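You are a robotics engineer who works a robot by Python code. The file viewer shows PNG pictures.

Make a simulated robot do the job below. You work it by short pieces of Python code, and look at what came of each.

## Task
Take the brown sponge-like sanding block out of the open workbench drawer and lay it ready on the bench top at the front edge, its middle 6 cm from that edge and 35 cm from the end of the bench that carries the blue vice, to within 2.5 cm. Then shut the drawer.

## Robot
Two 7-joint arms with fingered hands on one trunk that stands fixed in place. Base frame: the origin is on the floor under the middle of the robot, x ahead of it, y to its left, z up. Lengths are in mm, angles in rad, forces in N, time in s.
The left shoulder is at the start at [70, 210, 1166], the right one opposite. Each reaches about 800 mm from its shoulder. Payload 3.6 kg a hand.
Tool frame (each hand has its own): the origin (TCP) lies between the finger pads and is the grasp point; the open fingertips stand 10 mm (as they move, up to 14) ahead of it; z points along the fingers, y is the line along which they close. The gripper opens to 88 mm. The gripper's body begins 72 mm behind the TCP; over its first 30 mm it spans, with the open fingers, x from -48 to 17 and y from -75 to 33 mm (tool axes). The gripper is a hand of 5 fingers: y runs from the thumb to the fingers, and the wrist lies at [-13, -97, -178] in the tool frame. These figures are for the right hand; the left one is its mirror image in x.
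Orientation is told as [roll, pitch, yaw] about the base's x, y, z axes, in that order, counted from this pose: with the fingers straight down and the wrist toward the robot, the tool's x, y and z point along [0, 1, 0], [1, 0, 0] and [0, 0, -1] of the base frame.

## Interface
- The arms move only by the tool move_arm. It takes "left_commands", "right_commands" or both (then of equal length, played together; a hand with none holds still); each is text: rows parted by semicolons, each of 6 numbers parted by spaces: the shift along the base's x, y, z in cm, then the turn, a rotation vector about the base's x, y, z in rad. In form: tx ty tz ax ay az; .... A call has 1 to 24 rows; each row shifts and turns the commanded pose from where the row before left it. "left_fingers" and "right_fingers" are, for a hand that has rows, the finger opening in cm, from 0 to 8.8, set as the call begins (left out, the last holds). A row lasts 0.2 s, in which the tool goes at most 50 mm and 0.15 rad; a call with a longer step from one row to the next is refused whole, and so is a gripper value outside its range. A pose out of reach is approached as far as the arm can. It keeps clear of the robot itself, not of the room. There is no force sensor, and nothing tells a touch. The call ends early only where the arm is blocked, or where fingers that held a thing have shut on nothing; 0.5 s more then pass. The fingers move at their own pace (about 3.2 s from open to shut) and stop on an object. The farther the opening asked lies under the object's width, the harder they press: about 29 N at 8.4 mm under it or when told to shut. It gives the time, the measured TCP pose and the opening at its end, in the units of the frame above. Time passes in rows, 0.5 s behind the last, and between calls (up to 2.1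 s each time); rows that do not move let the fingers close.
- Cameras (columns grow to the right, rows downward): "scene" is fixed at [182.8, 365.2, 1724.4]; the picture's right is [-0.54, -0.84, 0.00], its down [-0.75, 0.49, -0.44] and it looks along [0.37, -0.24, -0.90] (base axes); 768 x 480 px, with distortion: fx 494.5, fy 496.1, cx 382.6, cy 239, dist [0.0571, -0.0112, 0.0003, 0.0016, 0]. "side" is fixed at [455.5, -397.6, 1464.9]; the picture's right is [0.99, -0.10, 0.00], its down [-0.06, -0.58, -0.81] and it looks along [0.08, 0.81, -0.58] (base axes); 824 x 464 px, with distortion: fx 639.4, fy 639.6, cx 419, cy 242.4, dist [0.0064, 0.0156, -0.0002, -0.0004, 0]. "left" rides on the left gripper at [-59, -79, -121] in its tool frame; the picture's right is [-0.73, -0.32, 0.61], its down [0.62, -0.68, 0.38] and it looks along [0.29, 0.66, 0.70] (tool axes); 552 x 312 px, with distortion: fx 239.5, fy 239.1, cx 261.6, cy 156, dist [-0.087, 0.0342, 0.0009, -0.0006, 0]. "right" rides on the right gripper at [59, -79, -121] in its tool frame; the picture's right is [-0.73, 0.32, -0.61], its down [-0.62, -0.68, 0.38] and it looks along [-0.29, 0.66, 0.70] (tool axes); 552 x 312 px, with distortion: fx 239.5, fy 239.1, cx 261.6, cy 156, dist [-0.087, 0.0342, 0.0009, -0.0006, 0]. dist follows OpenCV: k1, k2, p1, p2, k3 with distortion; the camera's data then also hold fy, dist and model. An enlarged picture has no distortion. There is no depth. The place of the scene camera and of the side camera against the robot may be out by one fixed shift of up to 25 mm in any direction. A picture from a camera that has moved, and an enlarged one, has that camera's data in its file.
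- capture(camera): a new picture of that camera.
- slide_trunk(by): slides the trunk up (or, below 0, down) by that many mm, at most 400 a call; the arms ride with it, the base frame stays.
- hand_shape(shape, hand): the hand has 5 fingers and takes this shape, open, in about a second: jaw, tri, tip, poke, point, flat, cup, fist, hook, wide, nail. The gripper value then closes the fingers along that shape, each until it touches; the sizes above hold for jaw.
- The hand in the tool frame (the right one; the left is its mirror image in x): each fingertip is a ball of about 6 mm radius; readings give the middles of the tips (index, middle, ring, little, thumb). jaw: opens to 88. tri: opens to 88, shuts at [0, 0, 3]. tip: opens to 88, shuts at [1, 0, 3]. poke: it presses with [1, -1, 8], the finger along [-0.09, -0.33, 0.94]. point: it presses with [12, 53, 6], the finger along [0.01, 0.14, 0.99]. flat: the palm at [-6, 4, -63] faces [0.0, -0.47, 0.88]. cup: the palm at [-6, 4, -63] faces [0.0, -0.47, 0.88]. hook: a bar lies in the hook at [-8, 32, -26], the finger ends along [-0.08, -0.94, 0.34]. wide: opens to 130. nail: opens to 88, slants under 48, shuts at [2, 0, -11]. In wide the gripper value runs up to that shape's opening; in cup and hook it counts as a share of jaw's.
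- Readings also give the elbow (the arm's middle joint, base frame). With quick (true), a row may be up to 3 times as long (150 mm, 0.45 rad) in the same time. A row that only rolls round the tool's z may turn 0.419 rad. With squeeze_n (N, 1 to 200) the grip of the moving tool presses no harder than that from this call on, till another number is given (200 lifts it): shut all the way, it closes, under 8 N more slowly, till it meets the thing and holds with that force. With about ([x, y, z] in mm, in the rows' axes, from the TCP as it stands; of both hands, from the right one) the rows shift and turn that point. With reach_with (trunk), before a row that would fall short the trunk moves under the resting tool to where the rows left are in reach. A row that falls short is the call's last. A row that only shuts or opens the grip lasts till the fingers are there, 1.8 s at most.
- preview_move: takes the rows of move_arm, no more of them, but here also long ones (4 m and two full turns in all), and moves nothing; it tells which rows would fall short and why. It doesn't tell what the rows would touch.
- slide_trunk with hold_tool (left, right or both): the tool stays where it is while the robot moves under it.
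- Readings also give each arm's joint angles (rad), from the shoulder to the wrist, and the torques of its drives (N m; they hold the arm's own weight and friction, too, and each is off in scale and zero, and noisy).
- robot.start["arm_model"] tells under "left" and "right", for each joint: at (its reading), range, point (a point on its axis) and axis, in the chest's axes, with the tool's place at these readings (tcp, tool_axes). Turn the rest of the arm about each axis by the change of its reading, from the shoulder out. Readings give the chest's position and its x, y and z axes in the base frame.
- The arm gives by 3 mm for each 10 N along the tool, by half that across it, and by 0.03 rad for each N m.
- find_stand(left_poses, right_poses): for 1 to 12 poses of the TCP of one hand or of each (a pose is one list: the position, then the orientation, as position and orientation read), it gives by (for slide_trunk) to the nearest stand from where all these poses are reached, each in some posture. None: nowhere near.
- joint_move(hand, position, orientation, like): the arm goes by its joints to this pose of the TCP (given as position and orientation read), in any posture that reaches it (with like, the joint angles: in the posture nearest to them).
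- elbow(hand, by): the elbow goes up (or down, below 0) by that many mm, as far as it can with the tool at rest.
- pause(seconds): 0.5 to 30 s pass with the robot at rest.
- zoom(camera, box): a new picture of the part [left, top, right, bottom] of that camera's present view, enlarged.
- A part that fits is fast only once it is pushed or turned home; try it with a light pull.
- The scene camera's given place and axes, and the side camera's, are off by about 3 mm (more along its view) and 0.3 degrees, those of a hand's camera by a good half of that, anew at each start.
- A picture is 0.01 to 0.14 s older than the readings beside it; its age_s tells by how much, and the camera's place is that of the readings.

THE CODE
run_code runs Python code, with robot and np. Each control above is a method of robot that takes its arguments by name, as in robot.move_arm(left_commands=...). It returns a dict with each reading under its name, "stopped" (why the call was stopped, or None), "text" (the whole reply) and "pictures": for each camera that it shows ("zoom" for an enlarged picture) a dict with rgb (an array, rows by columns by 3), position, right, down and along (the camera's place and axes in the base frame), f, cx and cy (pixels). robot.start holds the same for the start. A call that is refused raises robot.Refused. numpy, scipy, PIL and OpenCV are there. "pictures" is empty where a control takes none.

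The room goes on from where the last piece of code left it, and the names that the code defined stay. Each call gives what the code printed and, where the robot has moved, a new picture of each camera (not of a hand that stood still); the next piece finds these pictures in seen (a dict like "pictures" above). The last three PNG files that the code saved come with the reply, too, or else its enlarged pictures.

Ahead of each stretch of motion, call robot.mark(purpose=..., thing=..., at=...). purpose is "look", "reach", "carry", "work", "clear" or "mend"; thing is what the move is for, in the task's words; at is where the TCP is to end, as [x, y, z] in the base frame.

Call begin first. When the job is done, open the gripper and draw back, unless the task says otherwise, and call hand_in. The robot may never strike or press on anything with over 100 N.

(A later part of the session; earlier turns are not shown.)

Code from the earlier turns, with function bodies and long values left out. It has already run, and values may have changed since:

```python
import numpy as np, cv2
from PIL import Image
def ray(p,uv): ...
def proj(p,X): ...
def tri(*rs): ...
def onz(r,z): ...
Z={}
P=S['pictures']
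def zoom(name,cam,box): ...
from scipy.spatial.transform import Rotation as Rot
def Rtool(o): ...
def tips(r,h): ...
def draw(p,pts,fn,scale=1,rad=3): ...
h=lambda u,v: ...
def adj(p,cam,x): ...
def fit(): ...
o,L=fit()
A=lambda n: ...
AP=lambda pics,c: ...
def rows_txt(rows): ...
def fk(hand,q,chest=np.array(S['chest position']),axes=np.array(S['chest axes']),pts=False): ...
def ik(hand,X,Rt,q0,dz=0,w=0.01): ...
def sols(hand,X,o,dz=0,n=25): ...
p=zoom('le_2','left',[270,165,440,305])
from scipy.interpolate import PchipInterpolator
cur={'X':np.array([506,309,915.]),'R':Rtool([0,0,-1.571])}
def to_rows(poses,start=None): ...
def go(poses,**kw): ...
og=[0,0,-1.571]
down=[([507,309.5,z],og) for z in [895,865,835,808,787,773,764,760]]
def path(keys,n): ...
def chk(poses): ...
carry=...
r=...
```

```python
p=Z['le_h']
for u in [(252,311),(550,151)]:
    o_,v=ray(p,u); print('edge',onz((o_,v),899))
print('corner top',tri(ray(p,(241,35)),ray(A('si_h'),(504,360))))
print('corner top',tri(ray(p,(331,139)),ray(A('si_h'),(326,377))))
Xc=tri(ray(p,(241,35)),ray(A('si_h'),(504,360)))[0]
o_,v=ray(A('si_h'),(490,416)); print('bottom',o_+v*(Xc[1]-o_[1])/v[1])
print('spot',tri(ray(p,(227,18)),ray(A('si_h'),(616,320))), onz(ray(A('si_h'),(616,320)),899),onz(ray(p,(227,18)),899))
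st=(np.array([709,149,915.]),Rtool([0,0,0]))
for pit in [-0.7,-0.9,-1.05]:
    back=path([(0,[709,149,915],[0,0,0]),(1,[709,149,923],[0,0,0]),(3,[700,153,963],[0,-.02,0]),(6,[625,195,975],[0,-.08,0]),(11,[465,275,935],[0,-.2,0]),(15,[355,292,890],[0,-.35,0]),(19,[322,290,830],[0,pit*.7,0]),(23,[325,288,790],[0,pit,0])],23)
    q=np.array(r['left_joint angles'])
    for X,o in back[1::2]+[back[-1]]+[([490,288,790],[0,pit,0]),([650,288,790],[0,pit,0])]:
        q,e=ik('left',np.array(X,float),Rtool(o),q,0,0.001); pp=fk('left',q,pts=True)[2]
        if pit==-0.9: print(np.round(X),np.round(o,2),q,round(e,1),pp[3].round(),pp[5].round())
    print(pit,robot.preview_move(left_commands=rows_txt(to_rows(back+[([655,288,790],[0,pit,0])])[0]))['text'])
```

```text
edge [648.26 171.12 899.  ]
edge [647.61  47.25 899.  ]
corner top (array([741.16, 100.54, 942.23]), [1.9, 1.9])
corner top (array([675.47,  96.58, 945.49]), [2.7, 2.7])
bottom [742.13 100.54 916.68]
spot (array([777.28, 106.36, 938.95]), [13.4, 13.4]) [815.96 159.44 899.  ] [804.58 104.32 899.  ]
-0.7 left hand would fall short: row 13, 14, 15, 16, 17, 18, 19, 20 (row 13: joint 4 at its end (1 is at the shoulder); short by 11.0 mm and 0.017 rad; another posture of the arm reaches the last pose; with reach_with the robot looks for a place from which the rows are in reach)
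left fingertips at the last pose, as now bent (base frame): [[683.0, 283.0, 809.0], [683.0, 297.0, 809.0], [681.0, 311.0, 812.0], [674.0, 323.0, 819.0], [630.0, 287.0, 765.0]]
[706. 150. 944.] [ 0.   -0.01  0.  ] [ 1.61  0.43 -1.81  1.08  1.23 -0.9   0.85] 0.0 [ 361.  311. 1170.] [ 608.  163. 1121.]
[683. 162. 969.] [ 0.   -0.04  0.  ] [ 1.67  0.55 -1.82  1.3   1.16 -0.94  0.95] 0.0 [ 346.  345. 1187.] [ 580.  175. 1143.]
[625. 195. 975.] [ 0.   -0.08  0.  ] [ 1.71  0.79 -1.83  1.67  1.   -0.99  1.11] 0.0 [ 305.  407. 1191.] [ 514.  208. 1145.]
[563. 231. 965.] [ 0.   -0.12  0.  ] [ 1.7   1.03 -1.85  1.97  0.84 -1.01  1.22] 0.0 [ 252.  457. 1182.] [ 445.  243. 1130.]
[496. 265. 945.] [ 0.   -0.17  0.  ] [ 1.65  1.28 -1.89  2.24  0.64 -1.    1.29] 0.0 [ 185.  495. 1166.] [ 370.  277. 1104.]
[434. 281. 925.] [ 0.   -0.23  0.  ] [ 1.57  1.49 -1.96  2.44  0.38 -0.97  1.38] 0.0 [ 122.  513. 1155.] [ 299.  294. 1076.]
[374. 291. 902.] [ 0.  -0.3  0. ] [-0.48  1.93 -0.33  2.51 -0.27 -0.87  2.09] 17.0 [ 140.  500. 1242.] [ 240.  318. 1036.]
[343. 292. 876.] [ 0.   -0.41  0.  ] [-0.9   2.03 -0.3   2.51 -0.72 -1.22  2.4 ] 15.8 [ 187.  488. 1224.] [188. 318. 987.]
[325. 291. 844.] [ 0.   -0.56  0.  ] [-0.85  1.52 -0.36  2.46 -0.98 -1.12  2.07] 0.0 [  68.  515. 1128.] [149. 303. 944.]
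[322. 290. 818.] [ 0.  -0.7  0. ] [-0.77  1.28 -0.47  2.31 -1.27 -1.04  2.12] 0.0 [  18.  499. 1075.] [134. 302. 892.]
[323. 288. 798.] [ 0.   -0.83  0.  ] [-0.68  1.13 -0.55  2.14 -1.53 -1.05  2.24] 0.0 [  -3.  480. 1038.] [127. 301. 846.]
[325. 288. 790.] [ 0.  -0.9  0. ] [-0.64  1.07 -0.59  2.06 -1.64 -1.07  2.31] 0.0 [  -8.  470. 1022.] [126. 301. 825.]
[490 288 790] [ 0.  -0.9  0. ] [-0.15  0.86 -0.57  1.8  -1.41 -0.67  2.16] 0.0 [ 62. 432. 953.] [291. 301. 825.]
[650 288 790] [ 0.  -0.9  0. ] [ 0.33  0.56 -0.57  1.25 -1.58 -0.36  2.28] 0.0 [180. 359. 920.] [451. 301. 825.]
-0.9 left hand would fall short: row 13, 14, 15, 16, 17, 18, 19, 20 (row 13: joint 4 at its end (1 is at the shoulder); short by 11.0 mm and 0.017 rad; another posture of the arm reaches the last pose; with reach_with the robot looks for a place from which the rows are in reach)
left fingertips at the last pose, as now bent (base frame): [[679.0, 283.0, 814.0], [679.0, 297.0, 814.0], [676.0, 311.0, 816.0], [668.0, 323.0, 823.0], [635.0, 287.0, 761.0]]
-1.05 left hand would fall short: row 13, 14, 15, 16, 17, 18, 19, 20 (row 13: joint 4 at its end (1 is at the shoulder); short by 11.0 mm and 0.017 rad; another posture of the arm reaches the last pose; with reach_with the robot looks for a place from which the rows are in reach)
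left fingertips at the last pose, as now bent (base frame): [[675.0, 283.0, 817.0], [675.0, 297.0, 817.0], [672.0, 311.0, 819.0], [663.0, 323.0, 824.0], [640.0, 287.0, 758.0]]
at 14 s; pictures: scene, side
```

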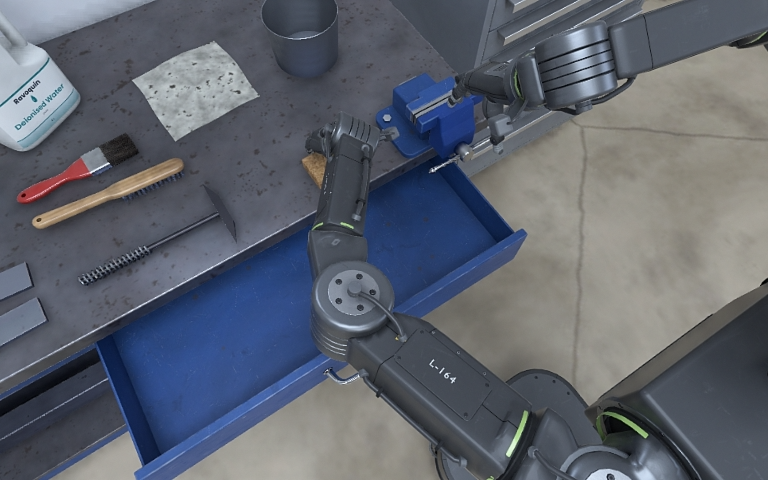

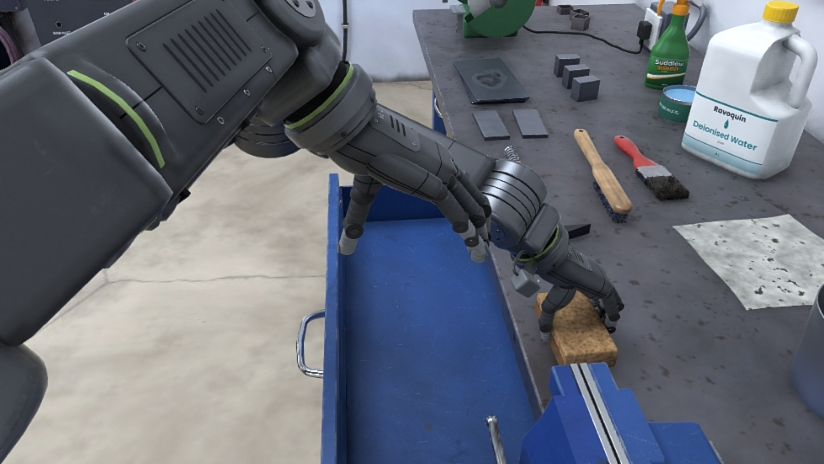

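```python
robot.mark(purpose='carry',thing='brown sanding block',at=[709,149,914])
r=go([([709,149,z],[0,0,0]) for z in [924,919,916,914]])
robot.mark(purpose='clear',thing='brown sanding block',at=[709,149,914])
r=go([([709,149,914],[0,0,0])],left_fingers=8.0)
zoom('si_h','side',[500,240,680,380]); zoom('le_h','left',[180,90,460,312])
```

```text
stopped None
left_position [709.4, 148.8, 914.2]
left_orientation [0.002, 0.0, -0.001]
left_finger_gap 56.0
left_fingertips [[-5.1, 33.9, 4.5], [9.0, 33.5, 4.6], [22.7, 34.1, 0.3], [35.6, 34.0, -11.1], [-0.4, -35.2, 2.8]]
left_joint angles [1.566, 0.412, -1.82, 1.065, 1.194, -0.866, 0.871]
left_joint torques [15.85, 0.3, 4.19, -1.6, -0.29, 0.34, 0.09]
left_elbow [360.1, 307.5, 1155.2]
chest position [4.3, 0.5, 1162.8]
stopped None
left_position [709.5, 148.8, 914.5]
left_orientation [0.002, 0.0, -0.001]
left_finger_gap 81.2
left_fingertips [[-5.0, 46.4, 3.0], [8.5, 46.5, 3.4], [23.1, 45.9, 0.5], [36.5, 45.1, -13.9], [-0.5, -46.7, 1.7]]
left_joint angles [1.566, 0.412, -1.82, 1.065, 1.194, -0.866, 0.871]
left_joint torques [15.73, 0.39, 4.12, -1.53, -0.25, 0.33, 0.04]
left_elbow [360.1, 307.5, 1155.2]
chest position [4.2, 0.5, 1162.8]
at 16 s; pictures: scene, left, side, z_si_h.png, z_le_h.png
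```

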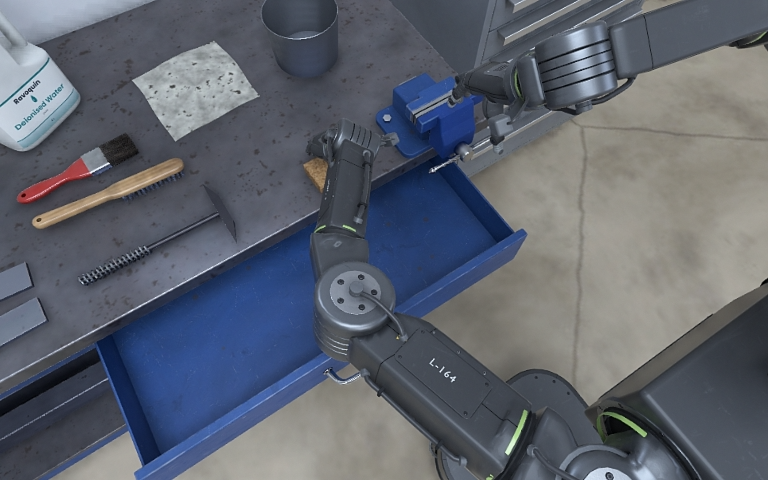

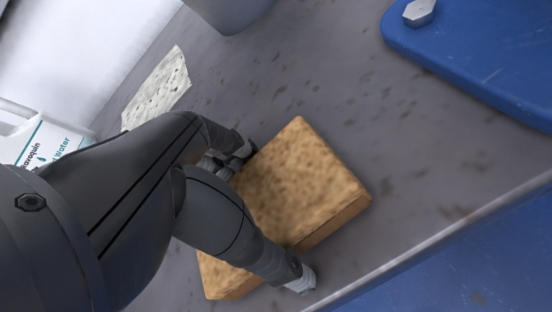

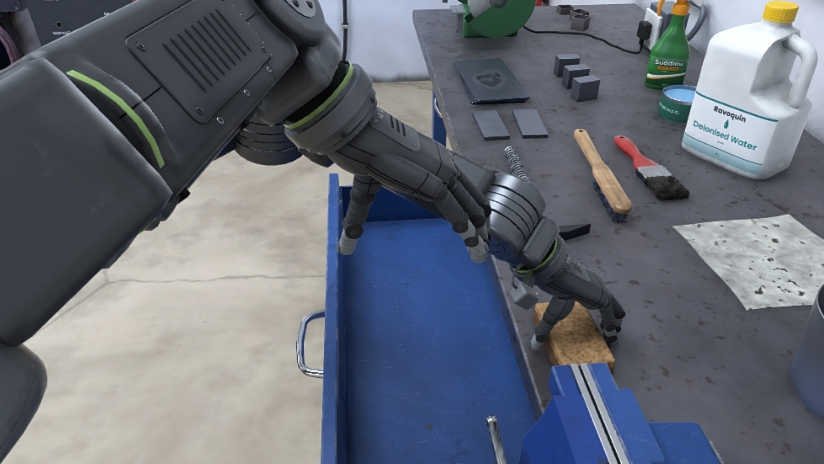

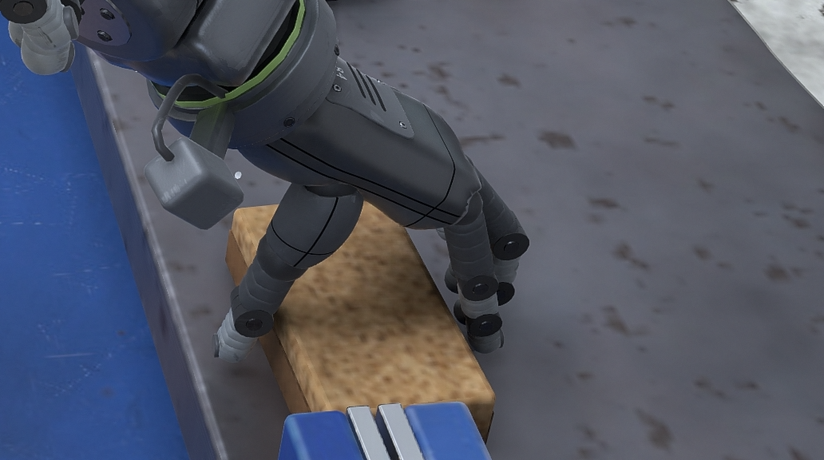

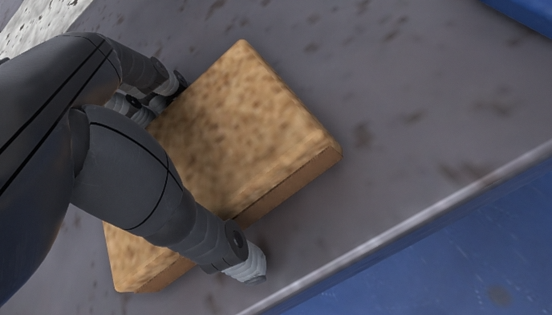

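```python
op=[0,-0.95,0]
up=[([709,149,922],[0,0,0]),([708,150,938],[0,0,0]),([704,153,954],[0,-.02,0])]
back=path([(0,[704,153,954],[0,-.02,0]),(3,[672,180,970],[0,-.25,-.03]),(7,[585,245,955],[0,-.65,-.12]),(11,[482,300,915],[0,-.92,-.2]),(14,[398,318,890],[0,-.95,-.22]),(17,[338,310,848],[0,-.95,-.15]),(20,[322,295,796],[0,-.95,-.03]),(22,[326,290,784],op)],21)
q=np.array(r['left_joint angles'])
for X,o in up+back+[([490,290,784],op),([650,290,784],op)]:
    q,e=ik('left',np.array(X,float),Rtool(o),q,0,0.001); pp=fk('left',q,pts=True)[2]
    print(np.round(X),np.round(o,2),q,round(e,1),pp[3].round(),pp[5].round(),'cam',(X+Rtool(o)@[-59,-79,-121]).round(),'th',(X+Rtool(o)@[0,-50,0]).round())
print(robot.preview_move(left_commands=rows_txt(to_rows(up[-1:]+back+[([655,290,784],op)])[0]))['text'])
```

```text
[709 149 922] [0 0 0] [ 1.57  0.4  -1.81  1.04  1.22 -0.87  0.84] 0.0 [ 363.  304. 1158.] [ 612.  162. 1100.] cam [ 630.   90. 1043.] th [659. 149. 922.]
[708 150 938] [0 0 0] [ 1.59  0.42 -1.8   1.06  1.23 -0.89  0.83] 0.0 [ 362.  308. 1166.] [ 611.  163. 1116.] cam [ 629.   91. 1059.] th [658. 150. 938.]
[704 153 954] [ 0.   -0.02  0.  ] [ 1.62  0.45 -1.8   1.13  1.21 -0.91  0.87] 0.0 [ 358.  318. 1175.] [ 604.  166. 1130.] cam [ 623.   94. 1073.] th [654. 153. 953.]
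[696. 160. 963.] [ 0.   -0.09 -0.01] [ 1.64  0.53 -1.82  1.27  1.09 -0.88  0.98] 0.0 [ 348.  342. 1179.] [ 583.  174. 1131.] cam [ 605.  102. 1076.] th [646. 161. 958.]
[684. 170. 968.] [ 0.   -0.17 -0.02] [ 1.65  0.63 -1.82  1.43  0.94 -0.87  1.1 ] 0.0 [ 335.  367. 1179.] [ 558.  185. 1127.] cam [ 584.  113. 1074.] th [635. 171. 960.]
[670. 182. 970.] [ 0.   -0.26 -0.03] [ 1.63  0.73 -1.81  1.57  0.76 -0.85  1.22] 0.0 [ 318.  392. 1173.] [ 531.  199. 1117.] cam [ 560.  126. 1066.] th [622. 183. 957.]
[651. 197. 968.] [ 0.   -0.37 -0.05] [ 1.58  0.84 -1.79  1.73  0.54 -0.84  1.34] 0.0 [ 295.  420. 1161.] [ 498.  217. 1100.] cam [ 531.  144. 1053.] th [604. 199. 950.]
[628. 215. 964.] [ 0.   -0.48 -0.08] [ 1.49  0.97 -1.76  1.87  0.29 -0.81  1.46] 0.0 [ 265.  447. 1146.] [ 461.  241. 1077.] cam [ 498.  166. 1035.] th [583. 218. 941.]
[602. 234. 959.] [ 0.   -0.59 -0.1 ] [ 1.39  1.1  -1.73  1.98  0.02 -0.78  1.59] 0.0 [ 232.  469. 1132.] [ 425.  265. 1053.] cam [ 464.  189. 1016.] th [561. 238. 931.]
[577. 250. 953.] [ 0.   -0.68 -0.13] [ 1.29  1.2  -1.71  2.06 -0.24 -0.75  1.75] 0.0 [ 200.  486. 1125.] [ 393.  286. 1031.] cam [433. 209. 998.] th [538. 255. 922.]
[551. 266. 944.] [ 0.   -0.77 -0.15] [ 1.18  1.3  -1.71  2.1  -0.55 -0.73  1.96] 0.0 [ 171.  497. 1121.] [ 362.  308. 1004.] cam [403. 229. 976.] th [515. 272. 909.]
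[524. 282. 932.] [ 0.   -0.85 -0.17] [ 1.09  1.37 -1.73  2.12 -0.87 -0.77  2.19] 0.0 [ 147.  504. 1121.] [332. 329. 977.] cam [373. 249. 953.] th [491. 288. 894.]
[496. 295. 920.] [ 0.   -0.91 -0.19] [ 1.02  1.43 -1.78  2.12 -1.11 -0.83  2.36] 0.0 [ 129.  509. 1123.] [303. 346. 954.] cam [343. 265. 933.] th [466. 301. 881.]
[467. 304. 911.] [ 0.   -0.93 -0.21] [ 0.97  1.48 -1.82  2.14 -1.25 -0.9   2.46] 0.0 [ 112.  512. 1128.] [274. 358. 940.] cam [314. 276. 920.] th [438. 310. 871.]
[437. 313. 902.] [ 0.   -0.94 -0.21] [ 0.92  1.53 -1.87  2.16 -1.37 -0.96  2.53] 0.0 [  97.  515. 1135.] [243. 368. 929.] cam [283. 286. 910.] th [408. 319. 862.]
[407. 318. 894.] [ 0.   -0.95 -0.22] [ 0.87  1.56 -1.92  2.17 -1.47 -1.04  2.57] 0.0 [  86.  516. 1140.] [214. 374. 919.] cam [254. 291. 900.] th [379. 324. 853.]
[382. 317. 882.] [ 0.   -0.95 -0.21] [ 0.83  1.57 -1.97  2.18 -1.52 -1.12  2.57] 0.0 [  83.  516. 1139.] [188. 372. 907.] cam [228. 290. 888.] th [354. 324. 842.]
[358. 315. 868.] [ 0.   -0.95 -0.19] [ 0.77  1.54 -2.02  2.18 -1.54 -1.23  2.53] 0.0 [  86.  515. 1131.] [163. 365. 892.] cam [205. 284. 874.] th [329. 320. 827.]
[340. 311. 852.] [ 0.   -0.95 -0.16] [ 0.72  1.48 -2.06  2.16 -1.54 -1.34  2.49] 0.0 [  94.  513. 1118.] [144. 355. 876.] cam [189. 275. 858.] th [312. 315. 811.]
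[331. 306. 833.] [ 0.   -0.95 -0.12] [ 0.55  1.41 -1.95  2.13 -1.52 -1.41  2.45] 0.0 [ 100.  508. 1097.] [133. 343. 858.] cam [181. 265. 840.] th [303. 310. 793.]
[325. 300. 812.] [ 0.   -0.95 -0.07] [ 0.15  1.34 -1.55  2.08 -1.53 -1.41  2.41] 0.0 [  85.  502. 1069.] [125. 327. 837.] cam [177. 252. 819.] th [296. 302. 772.]
[322. 295. 797.] [ 0.   -0.95 -0.03] [ 0.    1.27 -1.4   2.04 -1.53 -1.41  2.38] 0.0 [  75.  494. 1048.] [122. 314. 822.] cam [176. 241. 803.] th [293. 296. 756.]
[323. 292. 789.] [ 0.   -0.95 -0.01] [-0.03  1.23 -1.36  2.01 -1.53 -1.41  2.36] 0.0 [  72.  489. 1037.] [122. 307. 813.] cam [178. 235. 795.] th [294. 293. 748.]
[326. 290. 784.] [ 0.   -0.95  0.  ] [-0.03  1.21 -1.36  1.99 -1.52 -1.41  2.35] 0.0 [  72.  486. 1030.] [125. 303. 809.] cam [182. 231. 790.] th [297. 290. 743.]
[490 290 784] [ 0.   -0.95  0.  ] [ 0.31  1.04 -1.25  1.74 -1.3  -1.05  2.35] 0.0 [132. 461. 999.] [289. 303. 809.] cam [346. 231. 790.] th [461. 290. 743.]
[650 290 784] [ 0.   -0.95  0.  ] [ 0.62  0.72 -1.21  1.18 -1.35 -0.72  2.5 ] 0.0 [222. 392. 970.] [449. 303. 809.] cam [506. 231. 790.] th [621. 290. 743.]
every row is in reach
left fingertips at the last pose, as now bent (base frame): [[684.0, 285.0, 820.0], [685.0, 299.0, 819.0], [682.0, 313.0, 822.0], [670.0, 326.0, 829.0], [629.0, 290.0, 745.0]]
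at 16 s; pictures: scene, side
```

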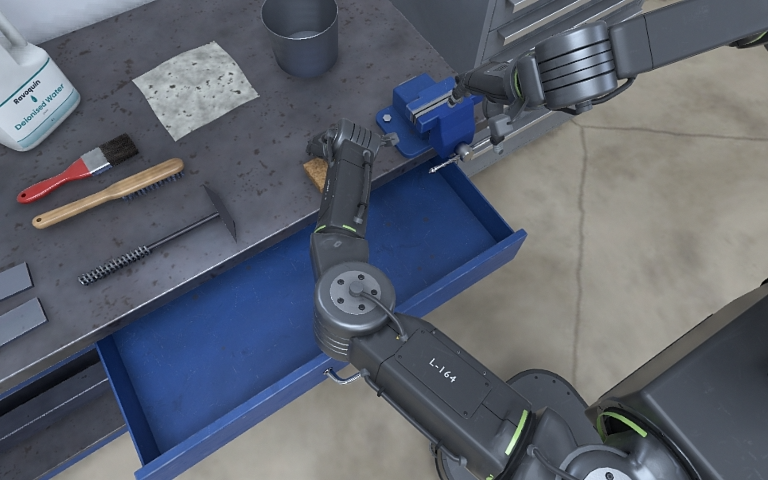

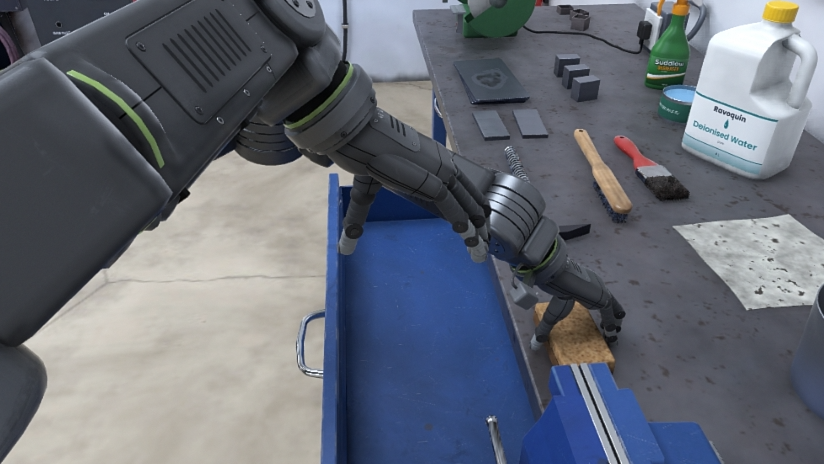

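```python
op=[0,-0.9,0]
back=path([(0,[704,153,954],[0,-.02,0]),(3,[672,180,972],[0,-.25,-.03]),(7,[585,245,962],[0,-.62,-.12]),(11,[482,300,927],[0,-.88,-.2]),(14,[398,318,897],[0,-.92,-.22]),(17,[338,310,850],[0,-.92,-.15]),(20,[322,295,797],[0,-.9,-.03]),(22,[324,290,784],op)],21)
t=robot.preview_move(left_commands=rows_txt(to_rows(up[-1:]+back+[([655,290,784],op)])[0]))['text']; print(t)
if t.startswith('every row'):
    robot.mark(purpose='clear',thing='brown sanding block',at=[704,153,954])
    r=go(up)
    if r['stopped'] is None:
        robot.mark(purpose='reach',thing='drawer',at=[324,290,784])
        r=go(back,left_fingers=0,squeeze_n=200)
zoom('si_p','side',[200,280,360,420]); zoom('sc_p','scene',[290,310,430,440]); zoom('sc_blk','scene',[270,110,410,230])
```

```text
every row is in reach
left fingertips at the last pose, as now bent (base frame): [[686.0, 285.0, 818.0], [687.0, 299.0, 818.0], [683.0, 313.0, 820.0], [672.0, 326.0, 828.0], [627.0, 290.0, 746.0]]
stopped None
left_position [704.3, 152.0, 954.7]
left_orientation [-0.001, -0.022, 0.001]
left_finger_gap 81.2
left_fingertips [[-5.0, 46.4, 3.0], [8.5, 46.5, 3.4], [23.1, 45.9, 0.5], [36.5, 45.1, -13.9], [-0.5, -46.7, 1.7]]
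left_joint angles [1.628, 0.466, -1.791, 1.157, 1.189, -0.925, 0.885]
left_joint torques [15.99, 0.7, 4.91, -1.76, -0.18, 0.28, 0.04]
left_elbow [358.3, 324.4, 1171.3]
chest position [3.9, 0.8, 1162.8]
stopped None
left_position [322.2, 290.3, 785.6]
left_orientation [-0.002, -0.901, 0.001]
left_finger_gap 0.2
left_fingertips [[-5.8, 2.5, 2.9], [10.3, 0.9, 2.4], [23.5, 3.0, 0.7], [35.9, 4.2, -9.7], [1.9, -3.5, 0.8]]
left_joint angles [0.035, 1.237, -1.438, 2.044, -1.468, -1.414, 2.325]
left_joint torques [2.76, 8.36, 0.97, 2.58, -0.47, -0.49, 0.07]
left_elbow [76.5, 492.3, 1038.8]
chest position [2.1, 1.6, 1166.5]
at 22 s; pictures: scene, left, side, z_si_p.png, z_sc_p.png, z_sc_blk.png
```

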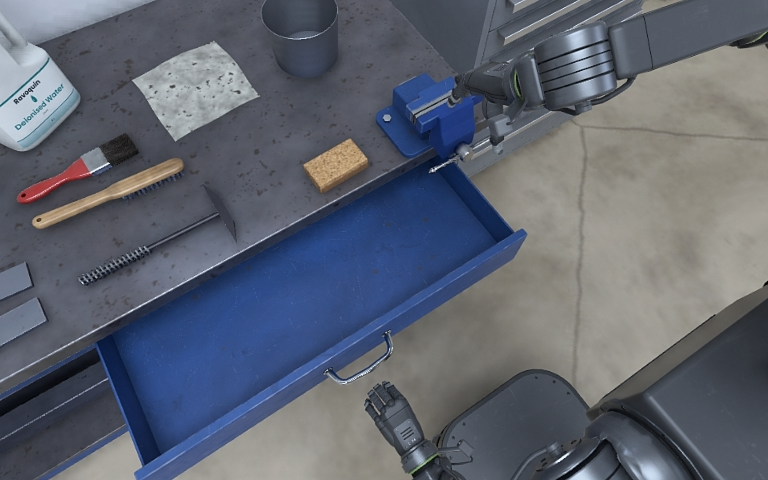

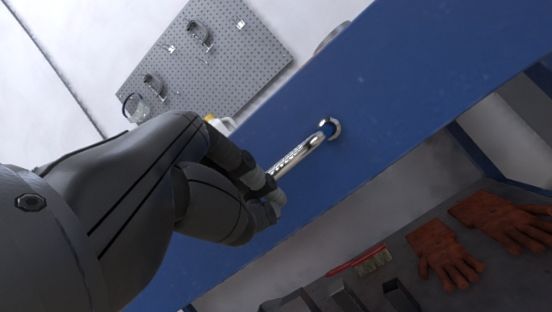

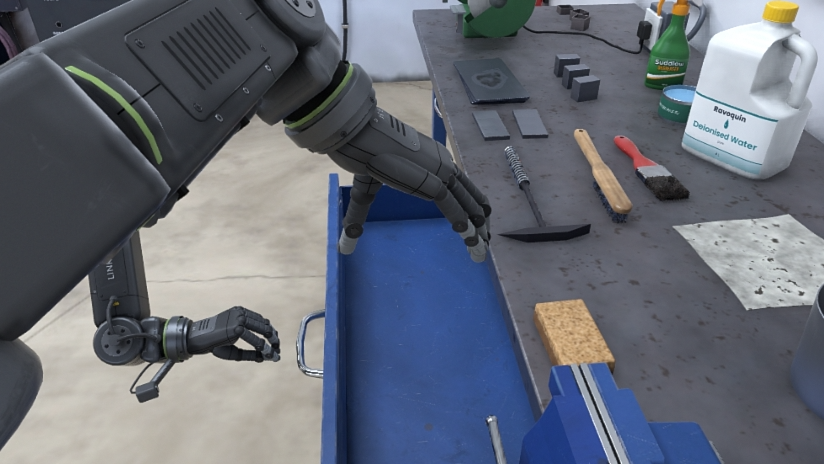

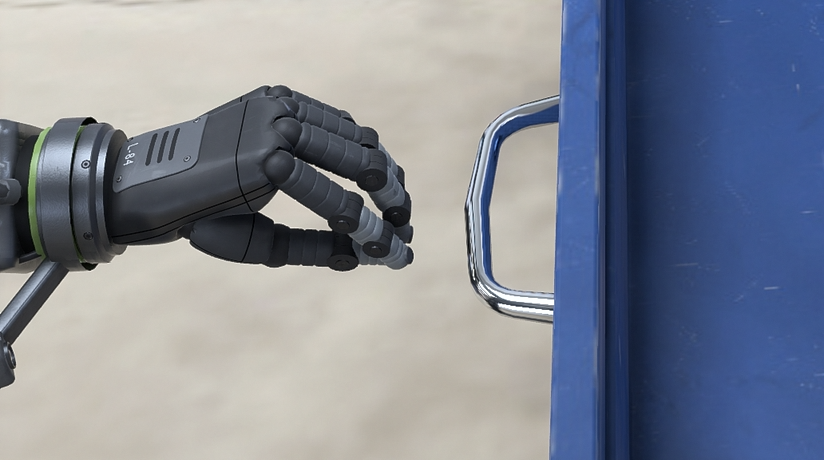

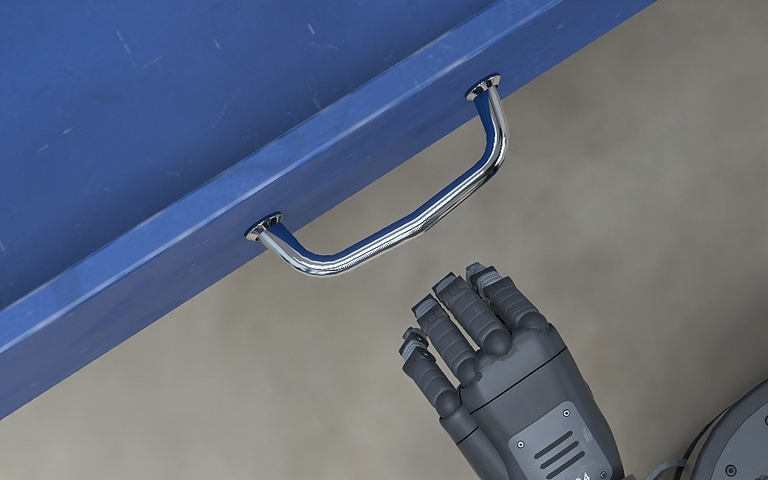

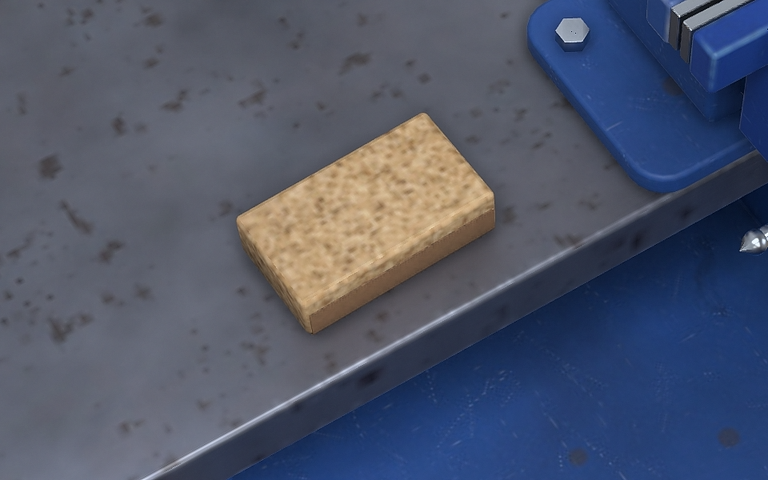

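```python
C=np.array([onz(ray(A('sc_blk'),u),926.5) for u in [(235,217),(424,111),(495,194),(308,307)]]); print(C,C.mean(0))
print('bottom',[onz(ray(A('sc_blk'),u),899) for u in [(311,335),(495,229)]])
p=zoom('le_p','left',[230,90,380,230]); draw(p,[[403,234,795],[362,298,795],[362,270,795]],'z_le_p.png',2)
print(tri(ray(seen['left'],(330,128)),ray(A('sc_p'),(483,86))))
```

```text
[[737.81 208.72 926.5 ]
 [742.29  99.76 926.5 ]
 [681.23  96.57 926.5 ]
 [674.63 204.41 926.5 ]] [708.99 152.36 926.5 ]
bottom [array([676.65, 205.15, 899.  ]), array([680.28,  98.08, 899.  ])]
(array([402.27, 233.39, 794.66]), [0.1, 0.1])
at 22 s; pictures: z_le_p.png
```

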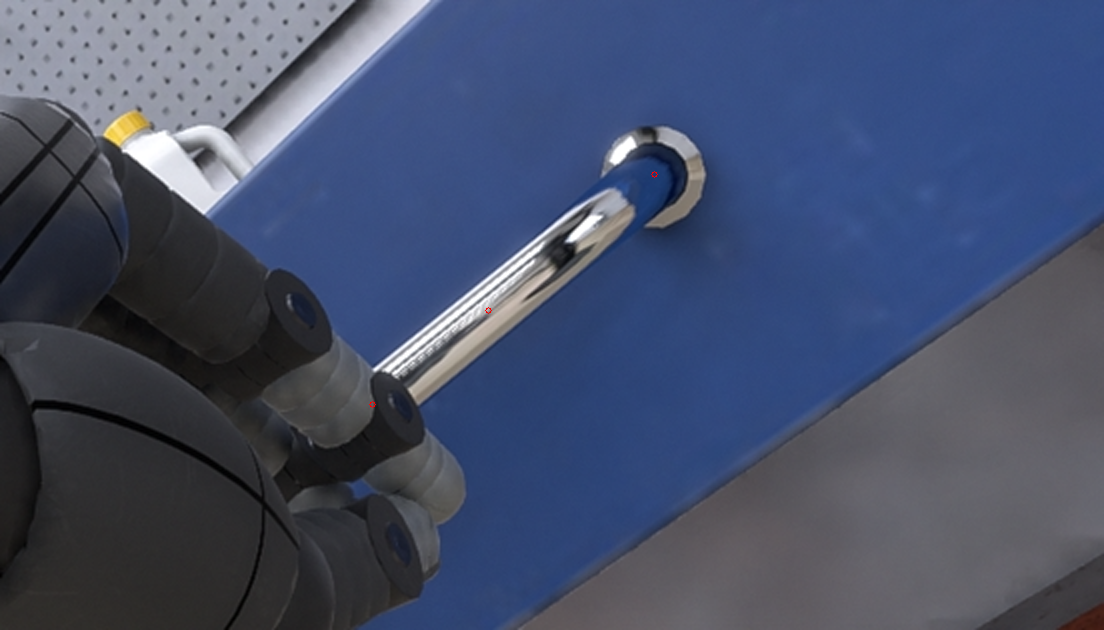

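```python
op=[0,-0.8,0]
push=[([332,290,783],[0,-.85,0]),([340,290,782],op)]+[([x,290,782],op) for x in [346,353,363,377,396,418,440,462,484,506,528,550,571,590,606,618,626,631]]
if chk(push):
    robot.mark(purpose='work',thing='drawer',at=[648,290,782])
    r=go(push)
zoom('si_p','side',[400,240,580,400]); zoom('sc_p','scene',[0,280,240,400]); zoom('le_p','left',[200,30,460,260])
```

```text
max step 2.2 0.05000000000000018
every row is in reach
left fingertips at the last pose, as now bent (base frame): [[635.0, 284.0, 782.0], [634.0, 300.0, 781.0], [634.0, 313.0, 784.0], [626.0, 326.0, 792.0], [630.0, 291.0, 779.0]]
stopped None
left_position [627.6, 290.3, 781.4]
left_orientation [-0.002, -0.798, 0.004]
left_finger_gap 1.5
left_fingertips [[-6.3, 1.8, 2.8], [8.8, -2.1, 0.4], [23.5, 3.0, 0.7], [35.9, 4.2, -9.7], [0.0, -4.6, 0.3]]
left_joint angles [0.559, 0.815, -1.129, 1.388, -1.045, -0.623, 2.18]
left_joint torques [12.92, 5.58, 6.13, 1.84, -0.53, -0.92, 0.04]
left_elbow [200.2, 414.6, 976.9]
chest position [2.6, 1.3, 1166.5]
at 27 s; pictures: scene, left, side, z_si_p.png, z_sc_p.png, z_le_p.png
```

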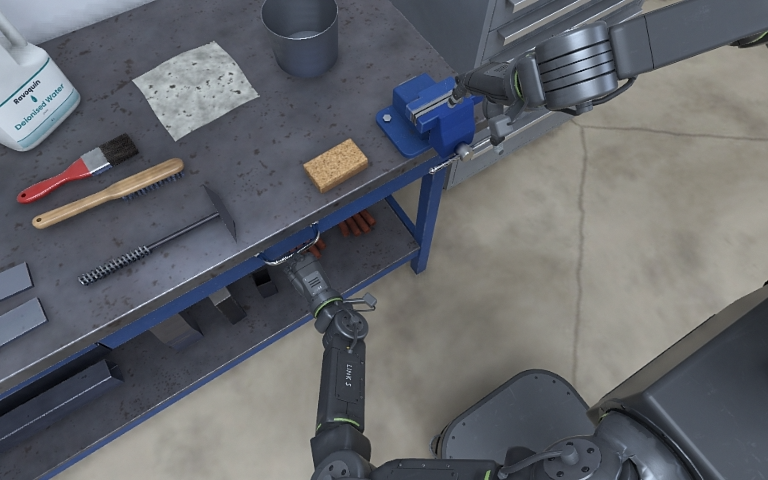

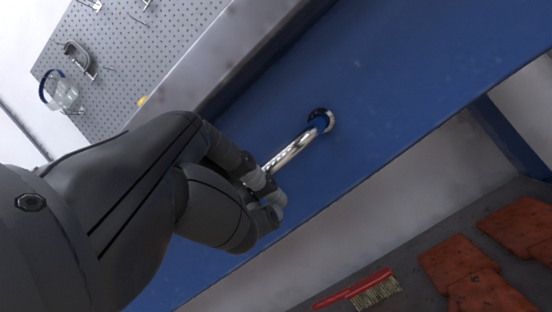

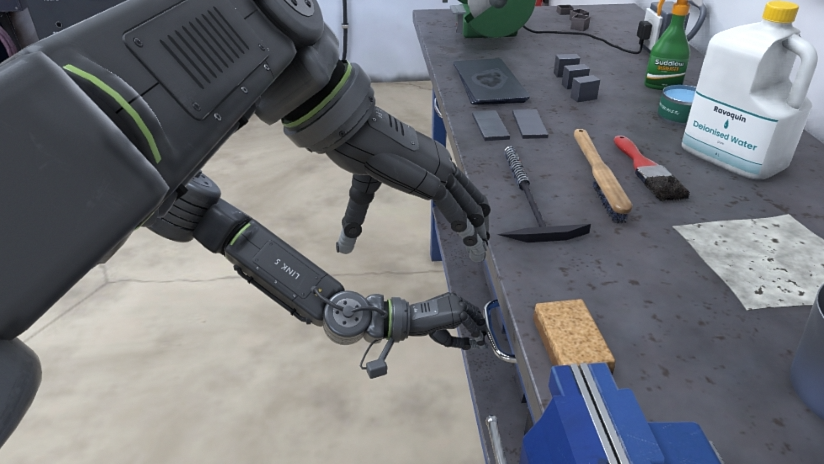

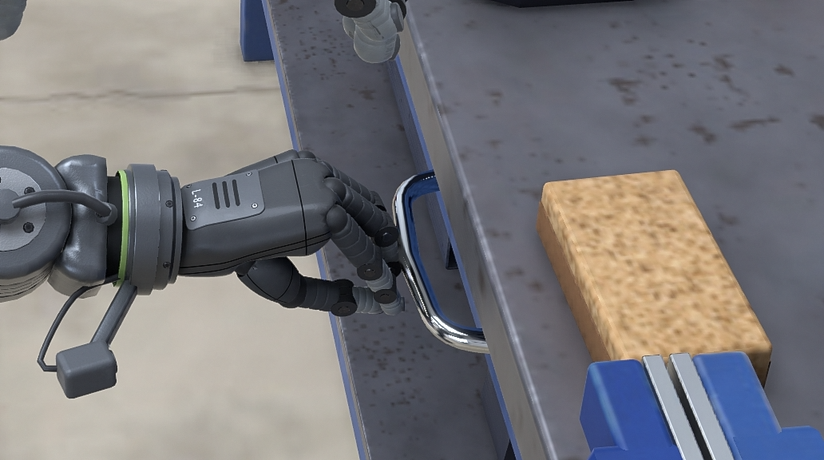

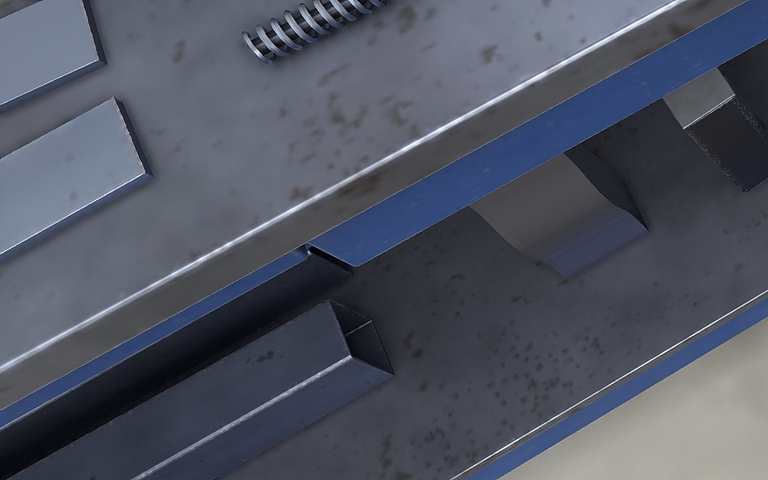

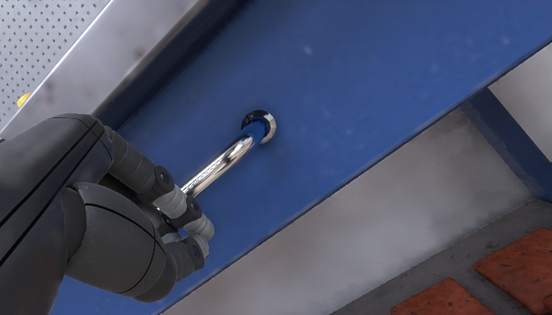

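```python
print('ours',[onz(ray(A('sc_p'),u),734.5) for u in [(357,267),(565,152),(767,39)]])
print('neighbour',[onz(ray(A('sc_p'),u),734.5) for u in [(0,428),(305,259)]])
zoom('sc_q','scene',[60,315,140,375]);
```

```text
ours [array([686.09, 695.62, 734.5 ]), array([685.47, 560.88, 734.5 ]), array([685.66, 421.19, 734.5 ])]
neighbour [array([707.72, 903.2 , 734.5 ]), array([708.03, 720.57, 734.5 ])]
at 27 s; pictures: z_sc_q.png
```

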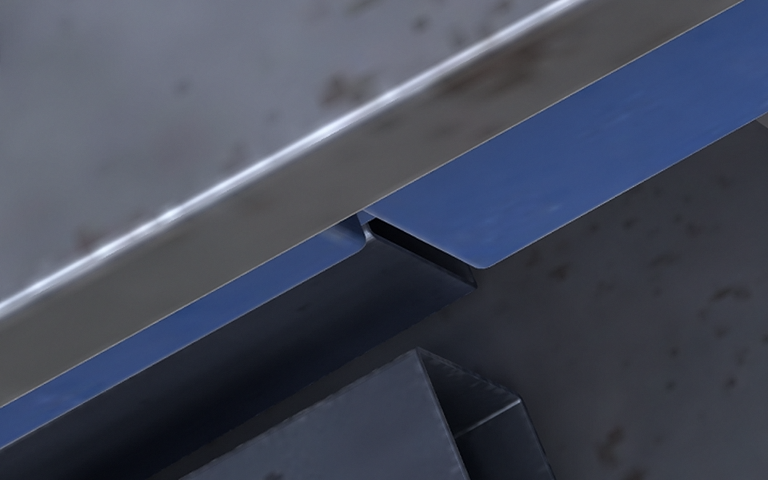

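```python
robot.mark(purpose='work',thing='drawer',at=[655,290,782])
r=go([([x,290,782],op) for x in [635,641,646,650,653,655]])
zoom('sc_q','scene',[60,315,140,375]); zoom('si_p','side',[400,240,580,400]);
```

```text
stopped None
left_position [650.3, 290.2, 784.3]
left_orientation [-0.002, -0.802, 0.006]
left_finger_gap 0.4
left_fingertips [[-5.0, 1.8, 3.3], [9.4, -2.8, 0.5], [22.3, 1.7, -0.5], [35.9, 4.2, -9.7], [-0.6, -6.0, 1.3]]
left_joint angles [0.602, 0.759, -1.119, 1.285, -1.077, -0.571, 2.208]
left_joint torques [13.46, 3.49, 5.37, 1.11, -0.38, -0.26, 0.1]
left_elbow [213.2, 404.3, 975.8]
chest position [0.6, 1.2, 1165.6]
at 28 s; pictures: scene, left, side, z_sc_q.png, z_si_p.png
```

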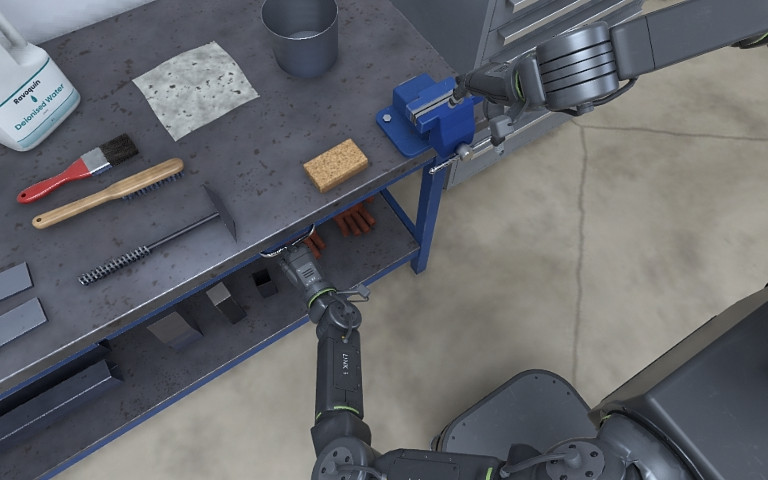

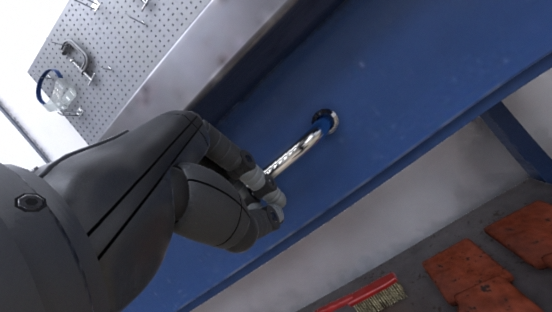

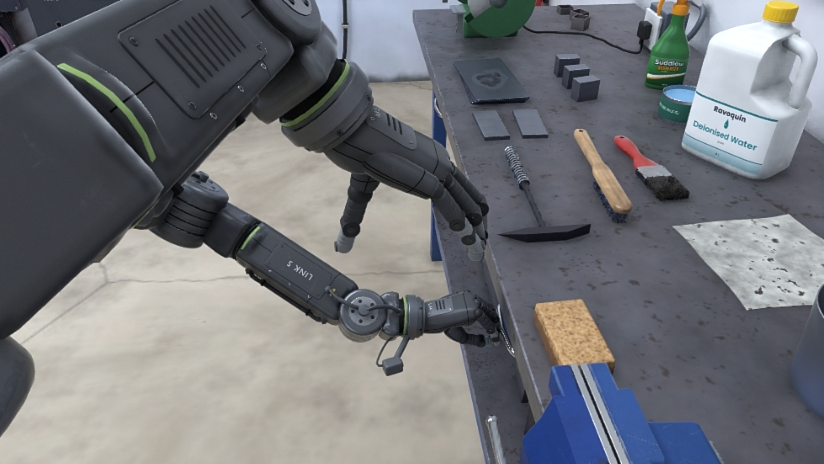

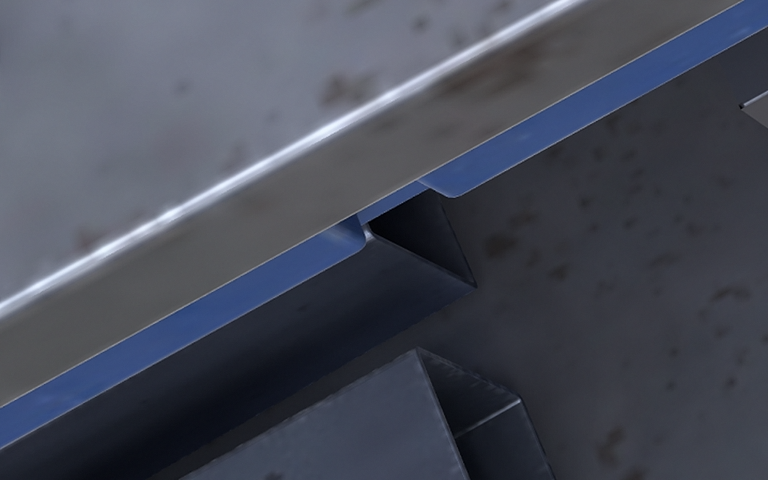

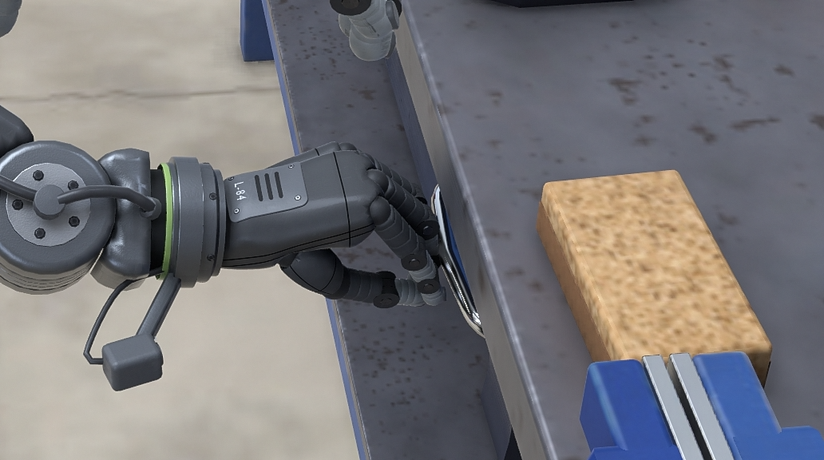

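```python
ret=[([x,290,782],op) for x in [643,629,613,597,581,566,552,540,530,522,516,512,510]]
robot.mark(purpose='clear',thing='drawer',at=[510,290,782])
r=go(ret,left_fingers=8.8)
zoom('sc_q','scene',[60,315,140,375]); zoom('sc_blk','scene',[270,110,410,230])
for c in ['scene','side']:
    p=robot.capture(camera=c)['pictures'][c]
    d=np.abs(p['rgb'].astype(int)-P[c]['rgb'].astype(int)).max(2)
    globals()['d_'+c]=cv2.resize(np.clip(d*3,0,255).astype(np.uint8),(768,450))
Image.fromarray(np.vstack([d_scene,d_side])).save('diff.png')
```

```text
stopped None
left_position [510.0, 288.8, 781.5]
left_orientation [0.001, -0.796, 0.001]
left_finger_gap 81.8
left_fingertips [[-6.2, 49.7, 2.7], [8.9, 50.4, 4.3], [23.0, 50.4, -0.1], [36.3, 47.9, -15.8], [0.8, -51.7, 1.4]]
left_joint angles [0.298, 1.054, -1.133, 1.799, -1.08, -0.869, 2.162]
left_joint torques [5.9, 7.87, 3.63, 2.05, -0.49, -0.5, 0.01]
left_elbow [133.9, 464.7, 1003.2]
chest position [2.5, 2.7, 1165.2]
at 32 s; pictures: scene, left, side, z_sc_q.png, z_sc_blk.png, diff.png
```

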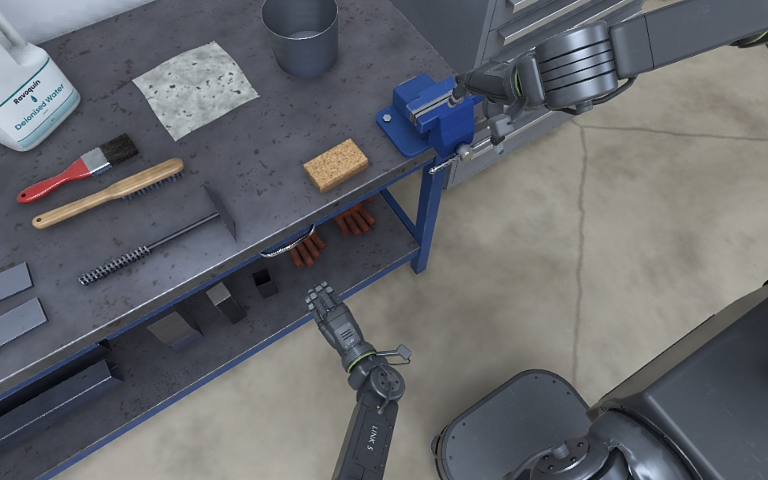

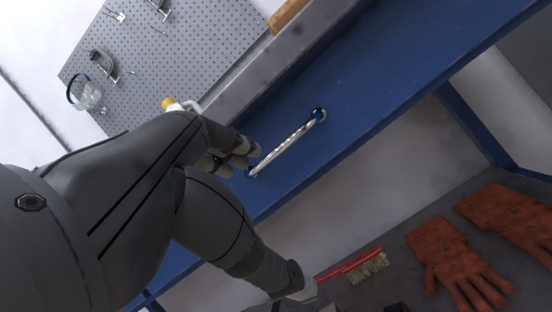

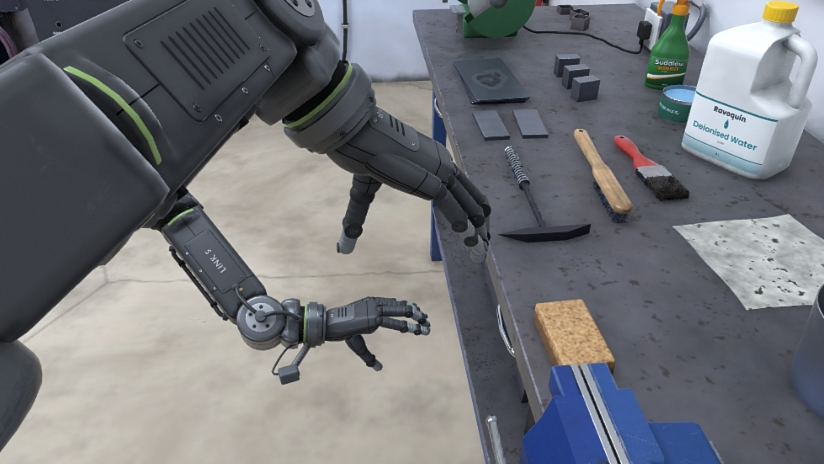

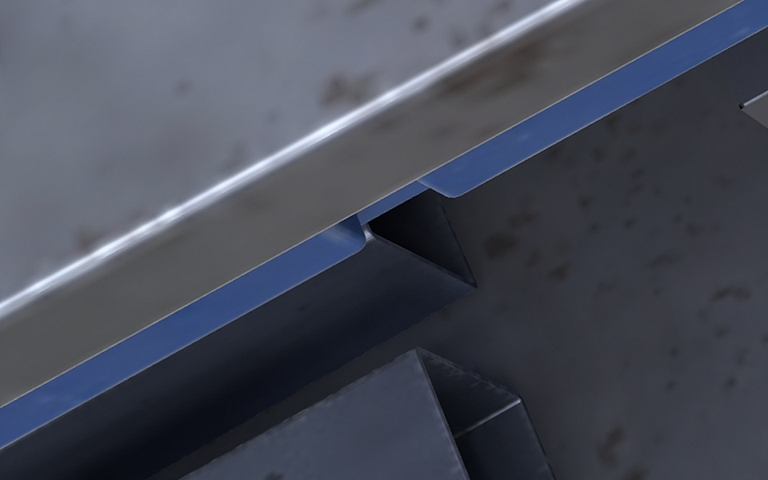

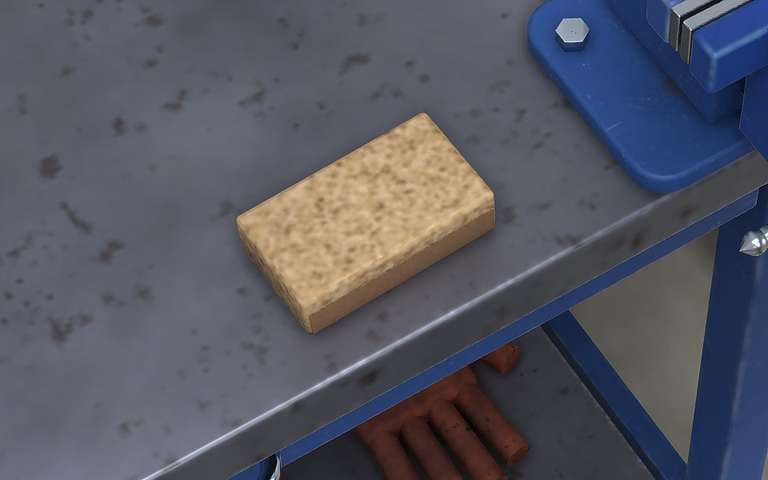

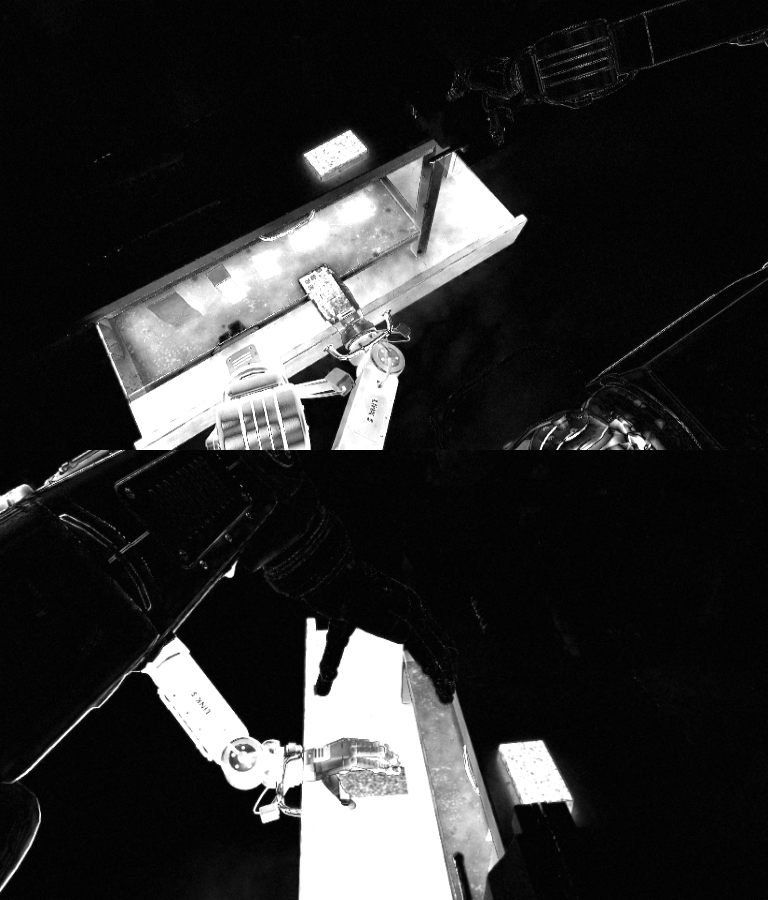

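Request:
hand_in()

```text
Handed in.
```

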